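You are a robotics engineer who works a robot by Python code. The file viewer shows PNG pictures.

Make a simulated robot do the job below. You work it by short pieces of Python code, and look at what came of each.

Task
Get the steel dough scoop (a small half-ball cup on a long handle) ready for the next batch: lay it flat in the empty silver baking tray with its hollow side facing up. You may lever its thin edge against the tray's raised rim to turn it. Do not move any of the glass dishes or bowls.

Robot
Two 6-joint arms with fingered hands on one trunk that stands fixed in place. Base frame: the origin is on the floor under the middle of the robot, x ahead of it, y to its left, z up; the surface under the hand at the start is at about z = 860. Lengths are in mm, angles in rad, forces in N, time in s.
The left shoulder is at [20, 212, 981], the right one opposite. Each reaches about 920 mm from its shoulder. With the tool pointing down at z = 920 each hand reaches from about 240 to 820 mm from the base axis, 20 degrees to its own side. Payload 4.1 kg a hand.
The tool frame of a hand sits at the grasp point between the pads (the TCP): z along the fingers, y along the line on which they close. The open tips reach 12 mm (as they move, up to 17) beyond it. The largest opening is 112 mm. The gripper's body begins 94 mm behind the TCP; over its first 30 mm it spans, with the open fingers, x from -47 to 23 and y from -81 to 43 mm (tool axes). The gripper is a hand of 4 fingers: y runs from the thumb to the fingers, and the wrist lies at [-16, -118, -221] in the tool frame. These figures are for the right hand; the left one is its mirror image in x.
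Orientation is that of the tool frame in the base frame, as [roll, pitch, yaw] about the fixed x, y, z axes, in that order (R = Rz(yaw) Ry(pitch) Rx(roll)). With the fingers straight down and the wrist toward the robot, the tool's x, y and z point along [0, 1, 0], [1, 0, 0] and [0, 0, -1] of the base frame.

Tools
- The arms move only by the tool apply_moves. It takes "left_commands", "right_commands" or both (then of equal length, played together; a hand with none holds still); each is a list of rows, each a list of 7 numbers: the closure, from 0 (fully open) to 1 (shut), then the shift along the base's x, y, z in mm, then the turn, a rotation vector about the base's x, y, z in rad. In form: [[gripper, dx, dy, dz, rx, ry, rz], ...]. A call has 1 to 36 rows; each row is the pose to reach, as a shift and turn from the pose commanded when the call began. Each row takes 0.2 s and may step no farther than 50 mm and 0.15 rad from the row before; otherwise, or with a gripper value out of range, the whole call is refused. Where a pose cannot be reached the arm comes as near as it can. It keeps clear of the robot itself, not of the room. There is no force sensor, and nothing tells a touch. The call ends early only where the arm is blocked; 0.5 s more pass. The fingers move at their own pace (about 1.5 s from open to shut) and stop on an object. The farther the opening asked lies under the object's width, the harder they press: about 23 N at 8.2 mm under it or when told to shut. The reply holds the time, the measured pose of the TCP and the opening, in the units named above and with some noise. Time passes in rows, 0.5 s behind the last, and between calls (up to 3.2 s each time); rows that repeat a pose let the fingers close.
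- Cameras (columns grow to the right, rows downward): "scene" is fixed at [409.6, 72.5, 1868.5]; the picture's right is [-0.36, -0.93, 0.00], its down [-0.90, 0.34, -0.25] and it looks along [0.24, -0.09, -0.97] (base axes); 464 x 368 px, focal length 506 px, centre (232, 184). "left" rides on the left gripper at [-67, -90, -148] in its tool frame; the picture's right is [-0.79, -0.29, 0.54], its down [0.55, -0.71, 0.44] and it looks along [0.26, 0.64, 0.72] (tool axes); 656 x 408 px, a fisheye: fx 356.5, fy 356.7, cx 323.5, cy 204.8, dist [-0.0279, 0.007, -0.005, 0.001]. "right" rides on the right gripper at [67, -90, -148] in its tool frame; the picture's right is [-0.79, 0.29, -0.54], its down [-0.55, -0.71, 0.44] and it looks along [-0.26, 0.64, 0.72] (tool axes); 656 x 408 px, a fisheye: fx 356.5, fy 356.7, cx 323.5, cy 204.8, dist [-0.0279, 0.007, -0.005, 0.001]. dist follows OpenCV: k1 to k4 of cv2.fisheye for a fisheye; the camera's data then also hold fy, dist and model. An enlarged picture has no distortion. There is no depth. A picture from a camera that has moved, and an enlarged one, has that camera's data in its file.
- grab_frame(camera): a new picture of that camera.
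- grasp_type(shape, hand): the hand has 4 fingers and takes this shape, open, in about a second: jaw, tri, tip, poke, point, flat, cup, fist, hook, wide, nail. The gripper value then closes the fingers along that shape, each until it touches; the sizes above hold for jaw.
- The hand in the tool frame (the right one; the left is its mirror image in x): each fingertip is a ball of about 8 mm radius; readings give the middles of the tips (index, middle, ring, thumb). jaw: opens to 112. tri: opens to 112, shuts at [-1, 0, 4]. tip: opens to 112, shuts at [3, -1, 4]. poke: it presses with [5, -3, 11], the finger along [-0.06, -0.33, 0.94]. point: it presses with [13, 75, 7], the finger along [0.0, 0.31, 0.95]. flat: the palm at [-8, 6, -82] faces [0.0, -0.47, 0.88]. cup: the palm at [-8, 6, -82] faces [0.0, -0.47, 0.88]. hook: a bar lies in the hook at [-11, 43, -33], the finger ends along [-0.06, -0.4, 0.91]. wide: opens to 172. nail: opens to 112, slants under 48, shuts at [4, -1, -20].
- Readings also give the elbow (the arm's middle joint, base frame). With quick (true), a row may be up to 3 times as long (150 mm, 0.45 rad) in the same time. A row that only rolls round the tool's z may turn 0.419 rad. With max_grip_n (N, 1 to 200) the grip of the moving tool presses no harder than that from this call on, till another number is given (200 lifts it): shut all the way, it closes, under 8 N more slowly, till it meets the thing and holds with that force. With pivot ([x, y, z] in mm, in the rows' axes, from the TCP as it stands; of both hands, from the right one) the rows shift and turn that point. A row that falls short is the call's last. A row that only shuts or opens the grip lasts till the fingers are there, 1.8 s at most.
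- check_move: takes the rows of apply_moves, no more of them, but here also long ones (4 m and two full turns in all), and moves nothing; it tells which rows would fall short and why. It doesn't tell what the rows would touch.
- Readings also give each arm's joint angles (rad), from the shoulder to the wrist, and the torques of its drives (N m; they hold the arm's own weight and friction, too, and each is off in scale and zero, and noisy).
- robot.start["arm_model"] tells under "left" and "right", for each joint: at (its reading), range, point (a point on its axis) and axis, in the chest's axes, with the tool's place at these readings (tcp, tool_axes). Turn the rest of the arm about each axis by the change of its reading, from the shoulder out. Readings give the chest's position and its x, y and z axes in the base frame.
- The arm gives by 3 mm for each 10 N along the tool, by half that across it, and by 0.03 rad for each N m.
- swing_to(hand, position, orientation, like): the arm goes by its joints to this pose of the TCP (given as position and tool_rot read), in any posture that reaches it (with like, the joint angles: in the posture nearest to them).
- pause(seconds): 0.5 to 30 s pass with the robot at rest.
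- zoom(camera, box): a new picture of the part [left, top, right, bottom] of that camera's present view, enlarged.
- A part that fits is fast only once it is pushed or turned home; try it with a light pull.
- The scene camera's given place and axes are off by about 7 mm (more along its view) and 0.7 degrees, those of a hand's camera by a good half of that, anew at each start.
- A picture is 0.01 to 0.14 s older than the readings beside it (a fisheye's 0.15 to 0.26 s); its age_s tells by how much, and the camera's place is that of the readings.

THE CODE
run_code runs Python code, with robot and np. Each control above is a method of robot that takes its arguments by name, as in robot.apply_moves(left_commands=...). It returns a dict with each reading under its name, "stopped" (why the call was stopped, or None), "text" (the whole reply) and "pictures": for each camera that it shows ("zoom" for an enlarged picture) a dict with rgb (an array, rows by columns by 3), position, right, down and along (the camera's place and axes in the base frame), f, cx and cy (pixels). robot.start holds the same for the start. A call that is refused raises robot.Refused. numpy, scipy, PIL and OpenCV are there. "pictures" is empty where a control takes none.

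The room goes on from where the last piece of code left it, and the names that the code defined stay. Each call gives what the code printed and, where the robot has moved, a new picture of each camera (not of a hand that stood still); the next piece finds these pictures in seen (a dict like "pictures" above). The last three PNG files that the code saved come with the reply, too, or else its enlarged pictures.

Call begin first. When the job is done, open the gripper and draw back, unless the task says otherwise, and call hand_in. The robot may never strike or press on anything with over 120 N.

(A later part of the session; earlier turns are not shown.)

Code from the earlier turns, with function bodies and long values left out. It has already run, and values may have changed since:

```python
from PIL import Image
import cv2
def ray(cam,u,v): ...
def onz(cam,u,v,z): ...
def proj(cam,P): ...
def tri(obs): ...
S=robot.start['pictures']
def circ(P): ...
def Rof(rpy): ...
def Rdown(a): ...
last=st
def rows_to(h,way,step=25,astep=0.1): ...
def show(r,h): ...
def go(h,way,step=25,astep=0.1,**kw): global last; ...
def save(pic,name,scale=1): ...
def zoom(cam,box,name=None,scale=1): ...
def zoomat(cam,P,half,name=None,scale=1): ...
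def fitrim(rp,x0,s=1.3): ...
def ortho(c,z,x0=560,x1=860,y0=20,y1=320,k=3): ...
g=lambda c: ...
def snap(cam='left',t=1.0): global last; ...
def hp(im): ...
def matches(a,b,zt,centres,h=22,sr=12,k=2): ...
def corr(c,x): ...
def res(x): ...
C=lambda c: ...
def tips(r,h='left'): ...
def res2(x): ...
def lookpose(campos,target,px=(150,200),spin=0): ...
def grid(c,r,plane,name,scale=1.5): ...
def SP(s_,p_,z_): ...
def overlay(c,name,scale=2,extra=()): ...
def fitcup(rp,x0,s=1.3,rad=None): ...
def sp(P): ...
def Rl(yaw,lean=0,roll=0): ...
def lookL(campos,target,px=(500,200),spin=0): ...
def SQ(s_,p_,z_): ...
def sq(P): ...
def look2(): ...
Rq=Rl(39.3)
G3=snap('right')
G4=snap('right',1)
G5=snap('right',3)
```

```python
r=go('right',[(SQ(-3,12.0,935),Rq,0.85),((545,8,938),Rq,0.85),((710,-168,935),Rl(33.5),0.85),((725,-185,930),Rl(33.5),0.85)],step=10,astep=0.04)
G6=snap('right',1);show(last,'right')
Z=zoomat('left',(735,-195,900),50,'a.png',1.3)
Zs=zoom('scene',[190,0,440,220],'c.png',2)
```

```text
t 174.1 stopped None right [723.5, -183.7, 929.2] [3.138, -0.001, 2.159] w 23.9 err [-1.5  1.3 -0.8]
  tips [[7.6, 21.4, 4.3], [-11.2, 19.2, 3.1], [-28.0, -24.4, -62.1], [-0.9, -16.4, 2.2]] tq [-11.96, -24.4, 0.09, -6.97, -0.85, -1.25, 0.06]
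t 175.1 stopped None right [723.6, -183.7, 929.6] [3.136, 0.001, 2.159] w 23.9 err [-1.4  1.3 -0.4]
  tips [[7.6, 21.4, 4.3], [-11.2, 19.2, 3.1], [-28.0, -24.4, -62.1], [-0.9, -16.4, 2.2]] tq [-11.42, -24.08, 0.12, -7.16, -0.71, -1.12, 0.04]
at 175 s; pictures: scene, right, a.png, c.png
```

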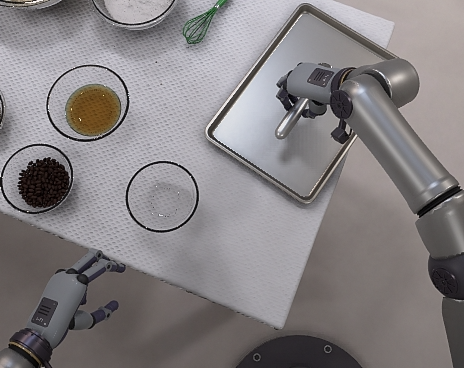

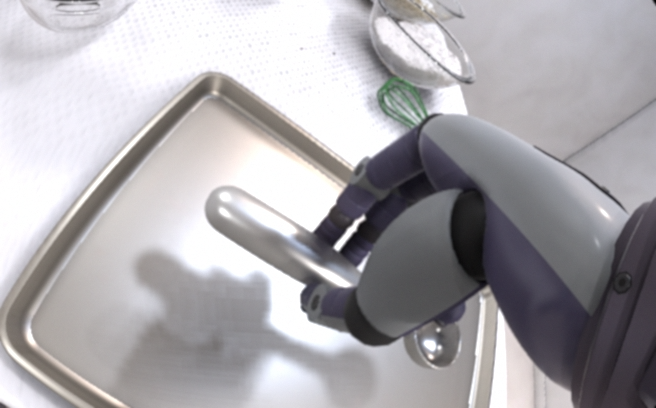

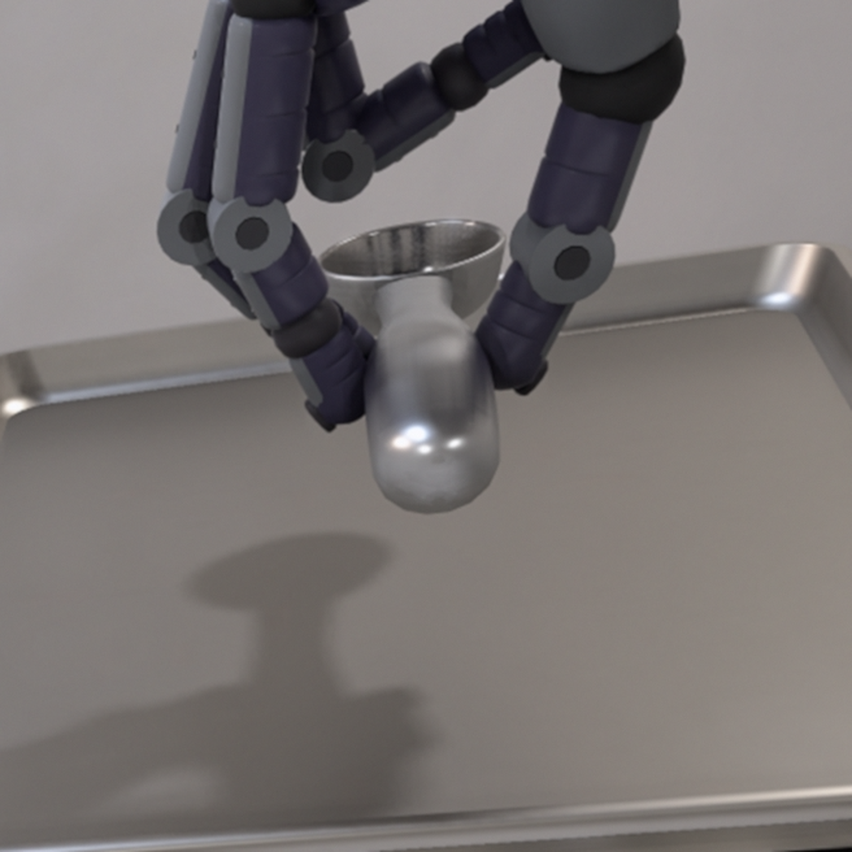

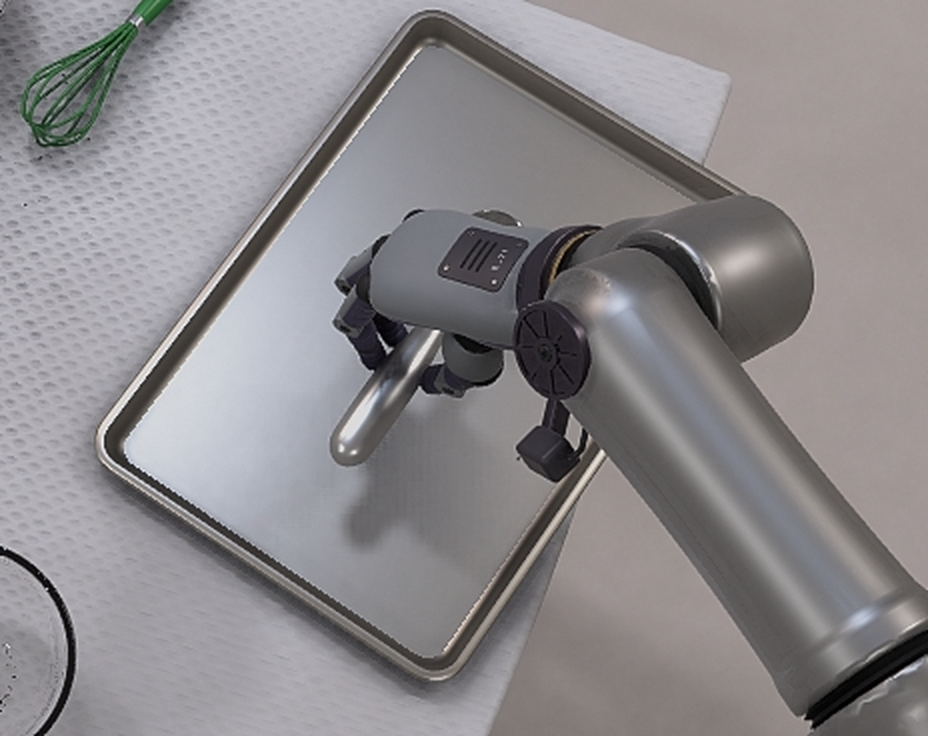

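```python
Rt_=Rl(33.5)
r=go('right',[((725,-185,900),Rt_,0.85),((725,-185,888),Rt_,0.85)],step=5)
for zz in (885,883,881.5,880,878.5,877):
    r=go('right',[((725,-185,zz),Rt_,0.85)],step=4)
    if r['right_position'][2]-zz>0.8 or r['right_joint torques'][1]>-22.5: break
G7=snap('right',1);show(last,'right')
Z=zoomat('left',(735,-195,880),45,'a.png',1.3)
Zr=zoomat('right',(725,-185,875),150,'b.png',1.3)
```

```text
t 177.4 stopped None right [725.3, -186.0, 886.0] [3.138, 0.001, 2.159] w 23.8 err [ 0.3 -1.  -2. ]
  tips [[8.0, 20.4, 4.0], [-11.2, 19.2, 3.1], [-28.0, -24.4, -62.1], [-0.9, -16.4, 2.2]] tq [-11.22, -24.4, 0.05, -7.0, -0.64, -1.26, -0.02]
t 177.8 stopped None right [724.1, -186.7, 883.8] [3.138, 0.001, 2.159] w 23.8 err [-0.9 -1.7 -1.2]
  tips [[8.0, 20.4, 4.0], [-11.2, 19.2, 3.1], [-28.0, -24.4, -62.1], [-0.9, -16.4, 2.2]] tq [-11.42, -24.24, 0.04, -7.05, -0.63, -1.22, 0.0]
t 178.4 stopped None right [724.0, -185.9, 882.7] [3.138, 0.001, 2.159] w 23.7 err [-1.  -0.9 -0.3]
  tips [[8.0, 20.4, 4.0], [-11.2, 19.2, 3.1], [-28.0, -24.4, -62.1], [-0.9, -16.4, 2.2]] tq [-11.37, -23.99, 0.17, -7.17, -0.69, -1.18, 0.02]
t 179.0 stopped None right [725.6, -186.2, 881.3] [3.136, 0.001, 2.159] w 23.7 err [ 0.6 -1.2 -0.2]
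  tips [[8.0, 20.4, 4.0], [-11.2, 19.2, 3.1], [-28.0, -24.4, -62.1], [-0.9, -16.4, 2.2]] tq [-11.37, -23.37, 0.03, -6.26, -0.72, -0.79, 0.06]
t 179.8 stopped None right [725.6, -186.1, 880.9] [3.138, -0.002, 2.159] w 23.8 err [ 0.6 -1.1  0.9]
  tips [[8.0, 20.4, 4.0], [-11.2, 18.1, 2.6], [-28.0, -24.4, -62.1], [-0.9, -16.4, 2.2]] tq [-10.15, -20.8, 0.14, -5.27, -0.43, -0.53, 0.02]
t 180.8 stopped None right [725.5, -186.1, 881.0] [3.137, -0.003, 2.159] w 23.8 err [ 0.5 -1.1  1. ]
  tips [[8.0, 20.4, 4.0], [-11.2, 18.1, 2.6], [-28.0, -24.4, -62.1], [-0.9, -16.4, 2.2]] tq [-10.34, -20.86, 0.02, -5.25, -0.54, -0.51, 0.02]
at 181 s; pictures: scene, right, a.png, b.png
```

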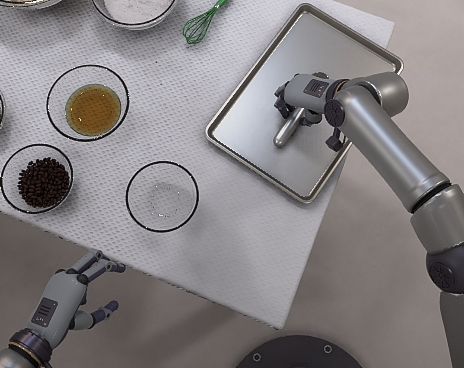

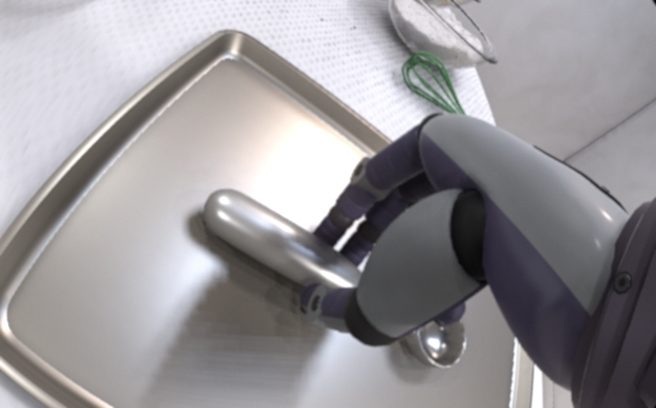

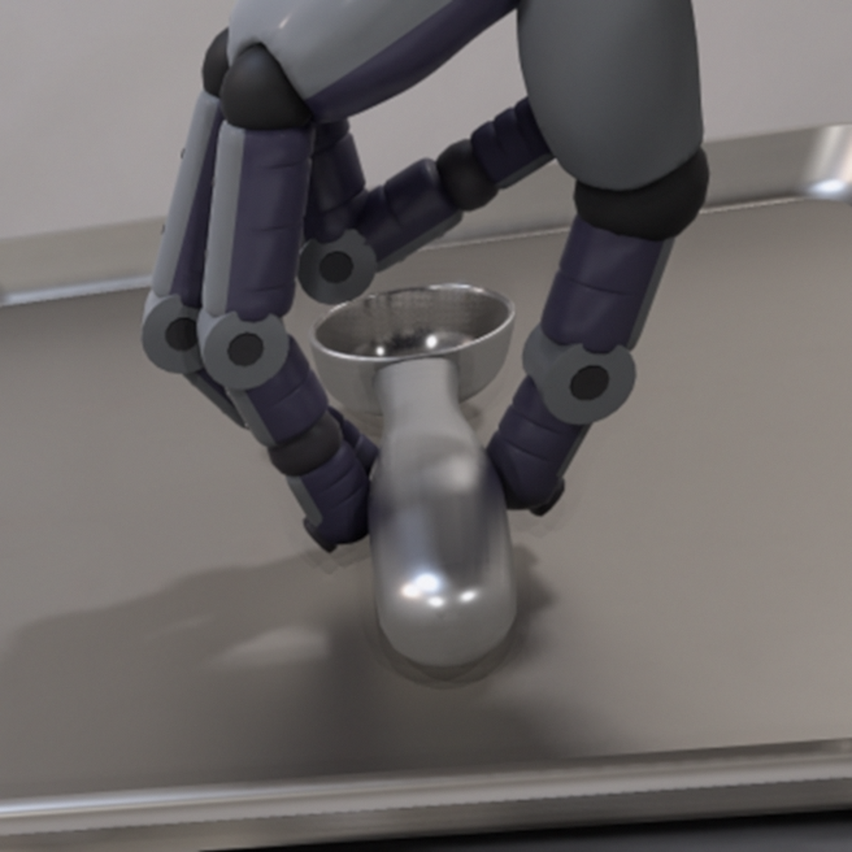

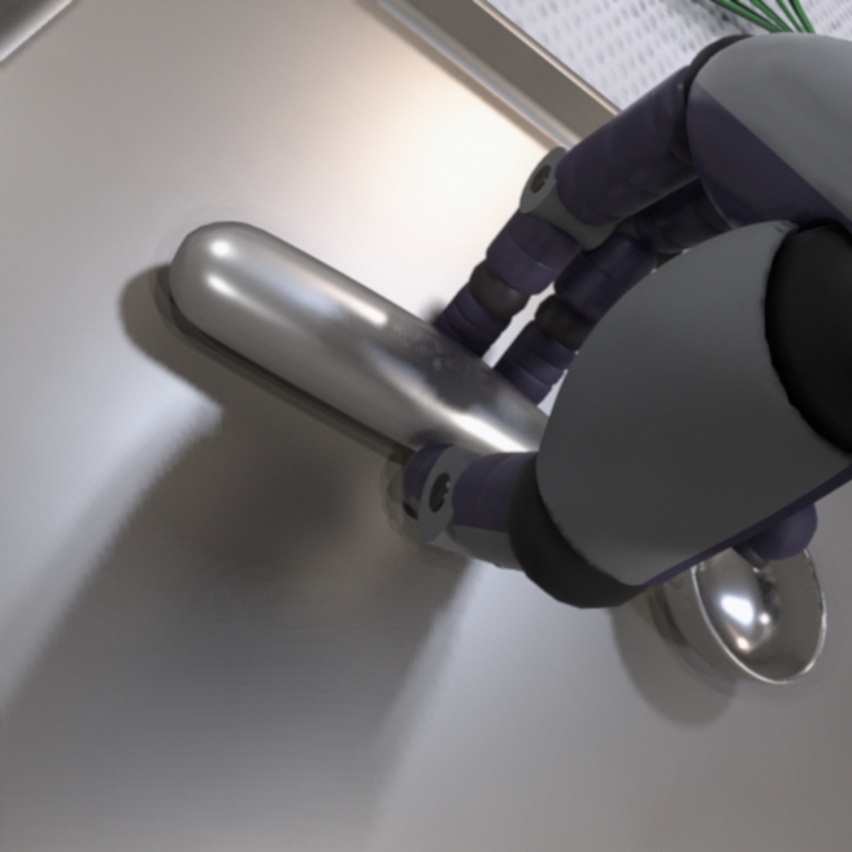

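```python
r=go('right',[((725,-185,881),Rt_,0.85),(None,None,0.8),(None,None,0.76),(None,None,0.72),(None,None,0.66),(None,None,0.58),(None,None,0.5)],step=4)
snap('right',1.5)
Z=zoomat('left',(735,-195,880),45,'a.png',1.3)
r=go('right',[((725,-185,900),Rt_,0.5),((715,-185,945),Rt_,0.5)],step=7)
G8=snap('right',1.5)
Z=zoomat('left',(735,-195,880),45,'b.png',1.3)
```

```text
t 183.6 stopped None right [725.6, -185.2, 878.4] [3.139, -0.003, 2.159] w 54.7 err [ 0.6 -0.2 -2.6]
  tips [[9.3, 35.9, 4.4], [-10.7, 35.5, 4.1], [-26.9, -21.2, -46.6], [0.2, -36.7, 2.8]] tq [-11.32, -23.72, 0.09, -6.73, -0.68, -0.98, 0.01]
t 187.5 stopped None right [715.2, -185.2, 945.9] [3.139, -0.003, 2.159] w 54.8 err [ 0.2 -0.2  0.9]
  tips [[9.3, 35.9, 4.4], [-10.7, 35.5, 4.1], [-26.9, -21.2, -46.6], [0.2, -36.7, 2.8]] tq [-11.16, -22.43, 0.09, -6.99, -0.66, -0.91, 0.04]
at 189 s; pictures: scene, right, a.png, b.png
```

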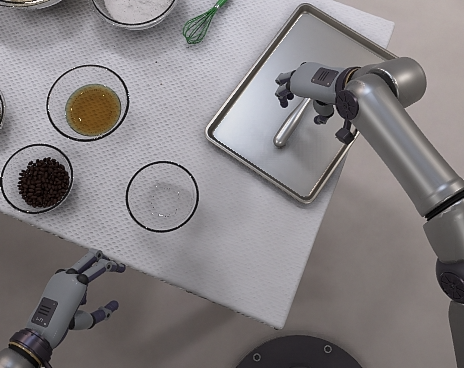

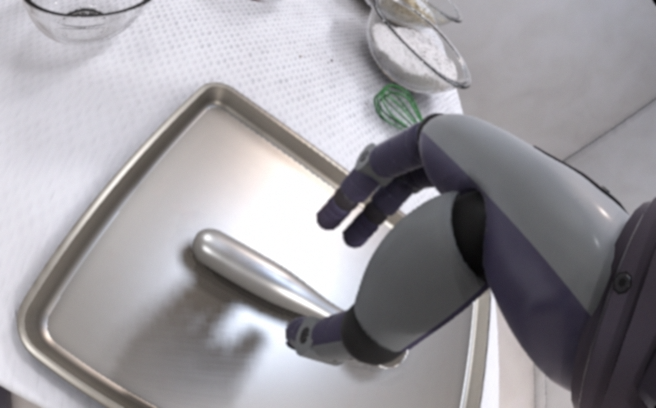

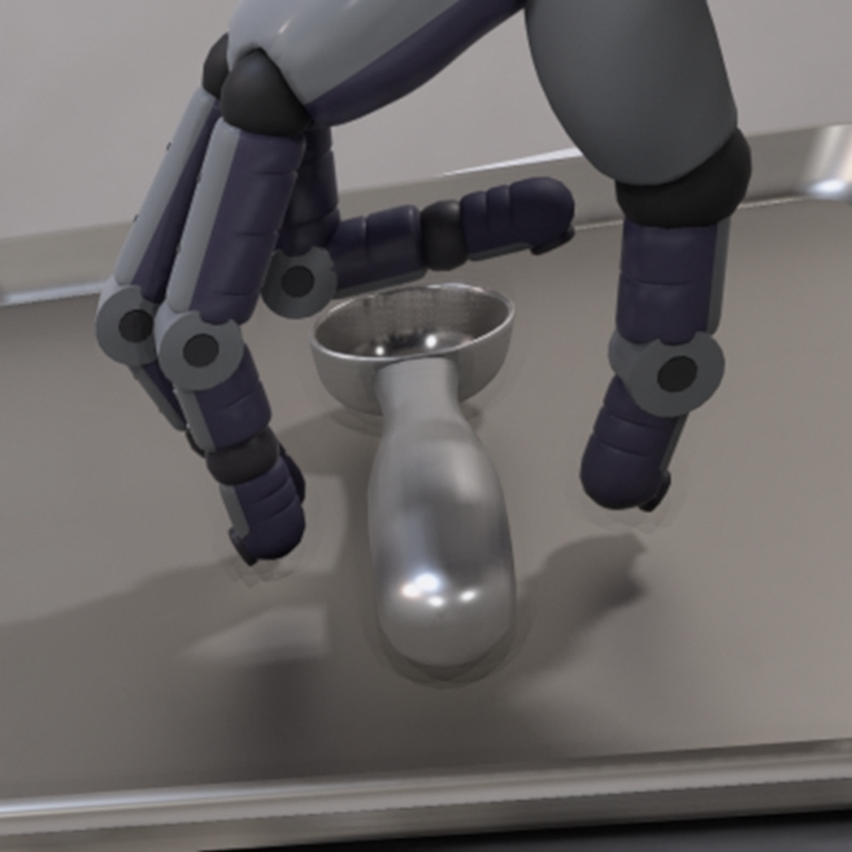

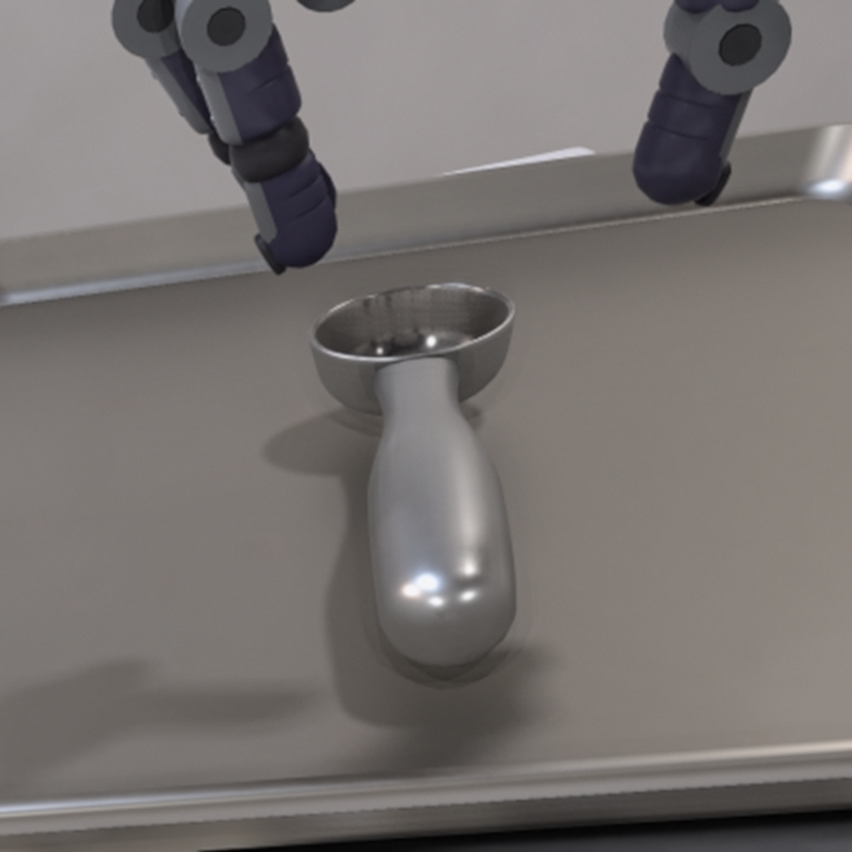

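```python
cp=[(C(Z),[(313,338),(330,313),(380,294),(440,285),(490,290),(513,308),(495,332),(440,352),(370,360),(330,353)])]
x,e=fitcup(cp,[778,-263,885],rad=22.87);print(x.round(2),e,'tilt deg',np.degrees(np.arctan(np.hypot(x[3],x[4]))))
r=go('right',[((660,-200,1010),Rt_,0.5),((450,-330,1100),Rl(0),0.0)],step=25)
r=go('left',[((450,300,1090),Rl(0),0.0)],step=25)
E=snap('scene',4)
Zs=zoom('scene',[190,0,440,220],'a.png',2)
Image.fromarray(np.hstack([S['scene']['rgb'],E['rgb'],np.clip(cv2.absdiff(S['scene']['rgb'],E['rgb']).astype(int)*3,0,255).astype(np.uint8)])).save('b.png')
g=lambda c:cv2.cvtColor(c['rgb'],cv2.COLOR_RGB2GRAY).astype(np.float32)
for nm,(u0,v0,u1,v1) in dict(empty=(160,165,205,238),choc=(0,140,78,218),honey=(42,60,134,145),flour=(88,0,182,35),tray=(200,100,260,175),whisk=(178,0,232,50)).items():
    print(nm,np.round(cv2.phaseCorrelate(g(S['scene'])[v0:v1,u0:u1],g(E)[v0:v1,u0:u1])[0],2))
```

```text
[ 7.7630e+02 -2.5634e+02  8.8187e+02 -2.0000e-02  5.0000e-02  2.2870e+01] 0.14593354537848416 tilt deg 3.137915188134563
t 192.4 stopped None right [449.7, -331.0, 1098.3] [3.139, -0.004, 1.575] w 107.0 err [-0.3 -1.  -1.7]
  tips [[12.3, 63.0, 4.7], [-10.2, 64.3, 4.3], [-26.3, -20.9, -45.1], [0.6, -64.4, 2.2]] tq [-4.43, -7.16, 0.09, -7.17, -1.48, -1.11, -0.01]
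t 194.6 stopped None left [448.9, 299.2, 1090.4] [3.141, 0.002, 1.568] w 106.2 err [-1.1 -0.8  0.4]
  tips [[-12.0, 60.2, 3.9], [11.0, 62.9, 3.8], [26.8, -21.1, -44.7], [-0.3, -63.8, 2.0]] tq [-2.35, -6.52, 0.4, -7.32, -0.98, -0.87, 0.04]
empty [0.46 0.49]
choc [ 0.04 -0.01]
honey [0.01 0.02]
flour [-0.02  0.02]
tray [0.01 0.51]
whisk [0.03 0.04]
at 199 s; pictures: scene, right, left, a.png, b.png
```

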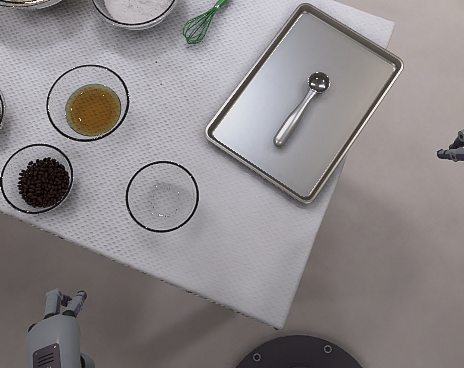

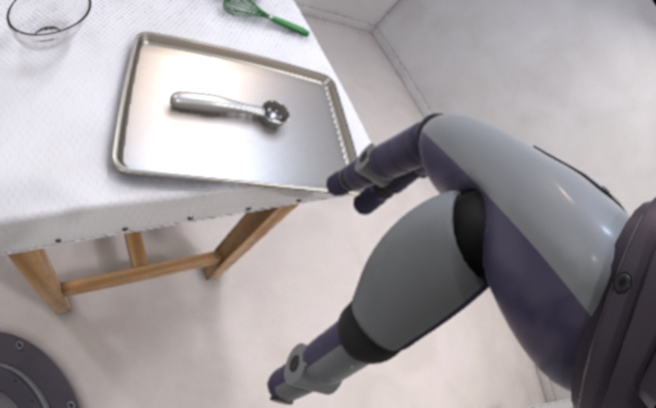

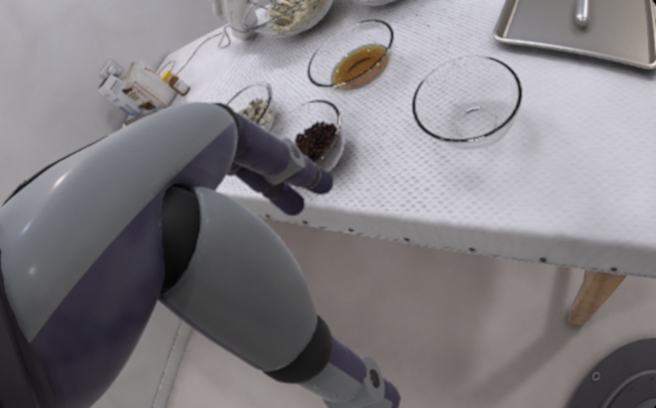

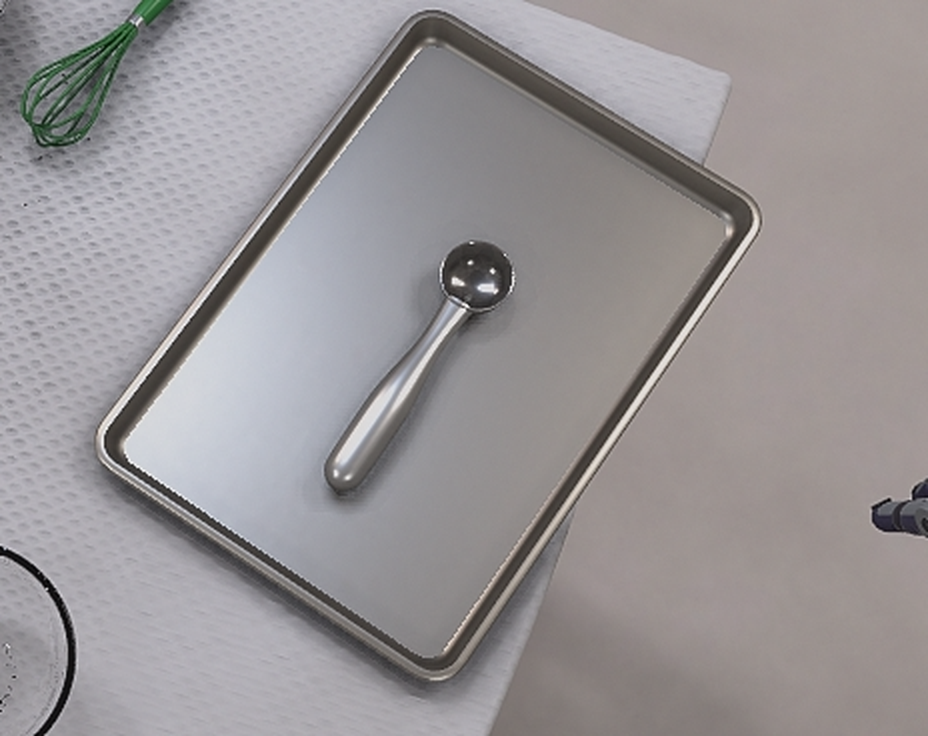

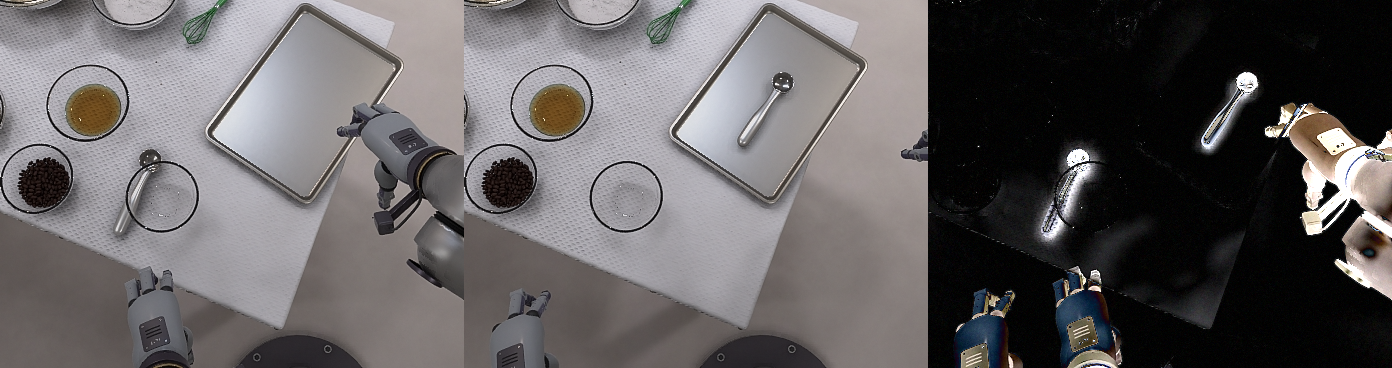

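Request:
hand_in()

```text
Handed in.
```

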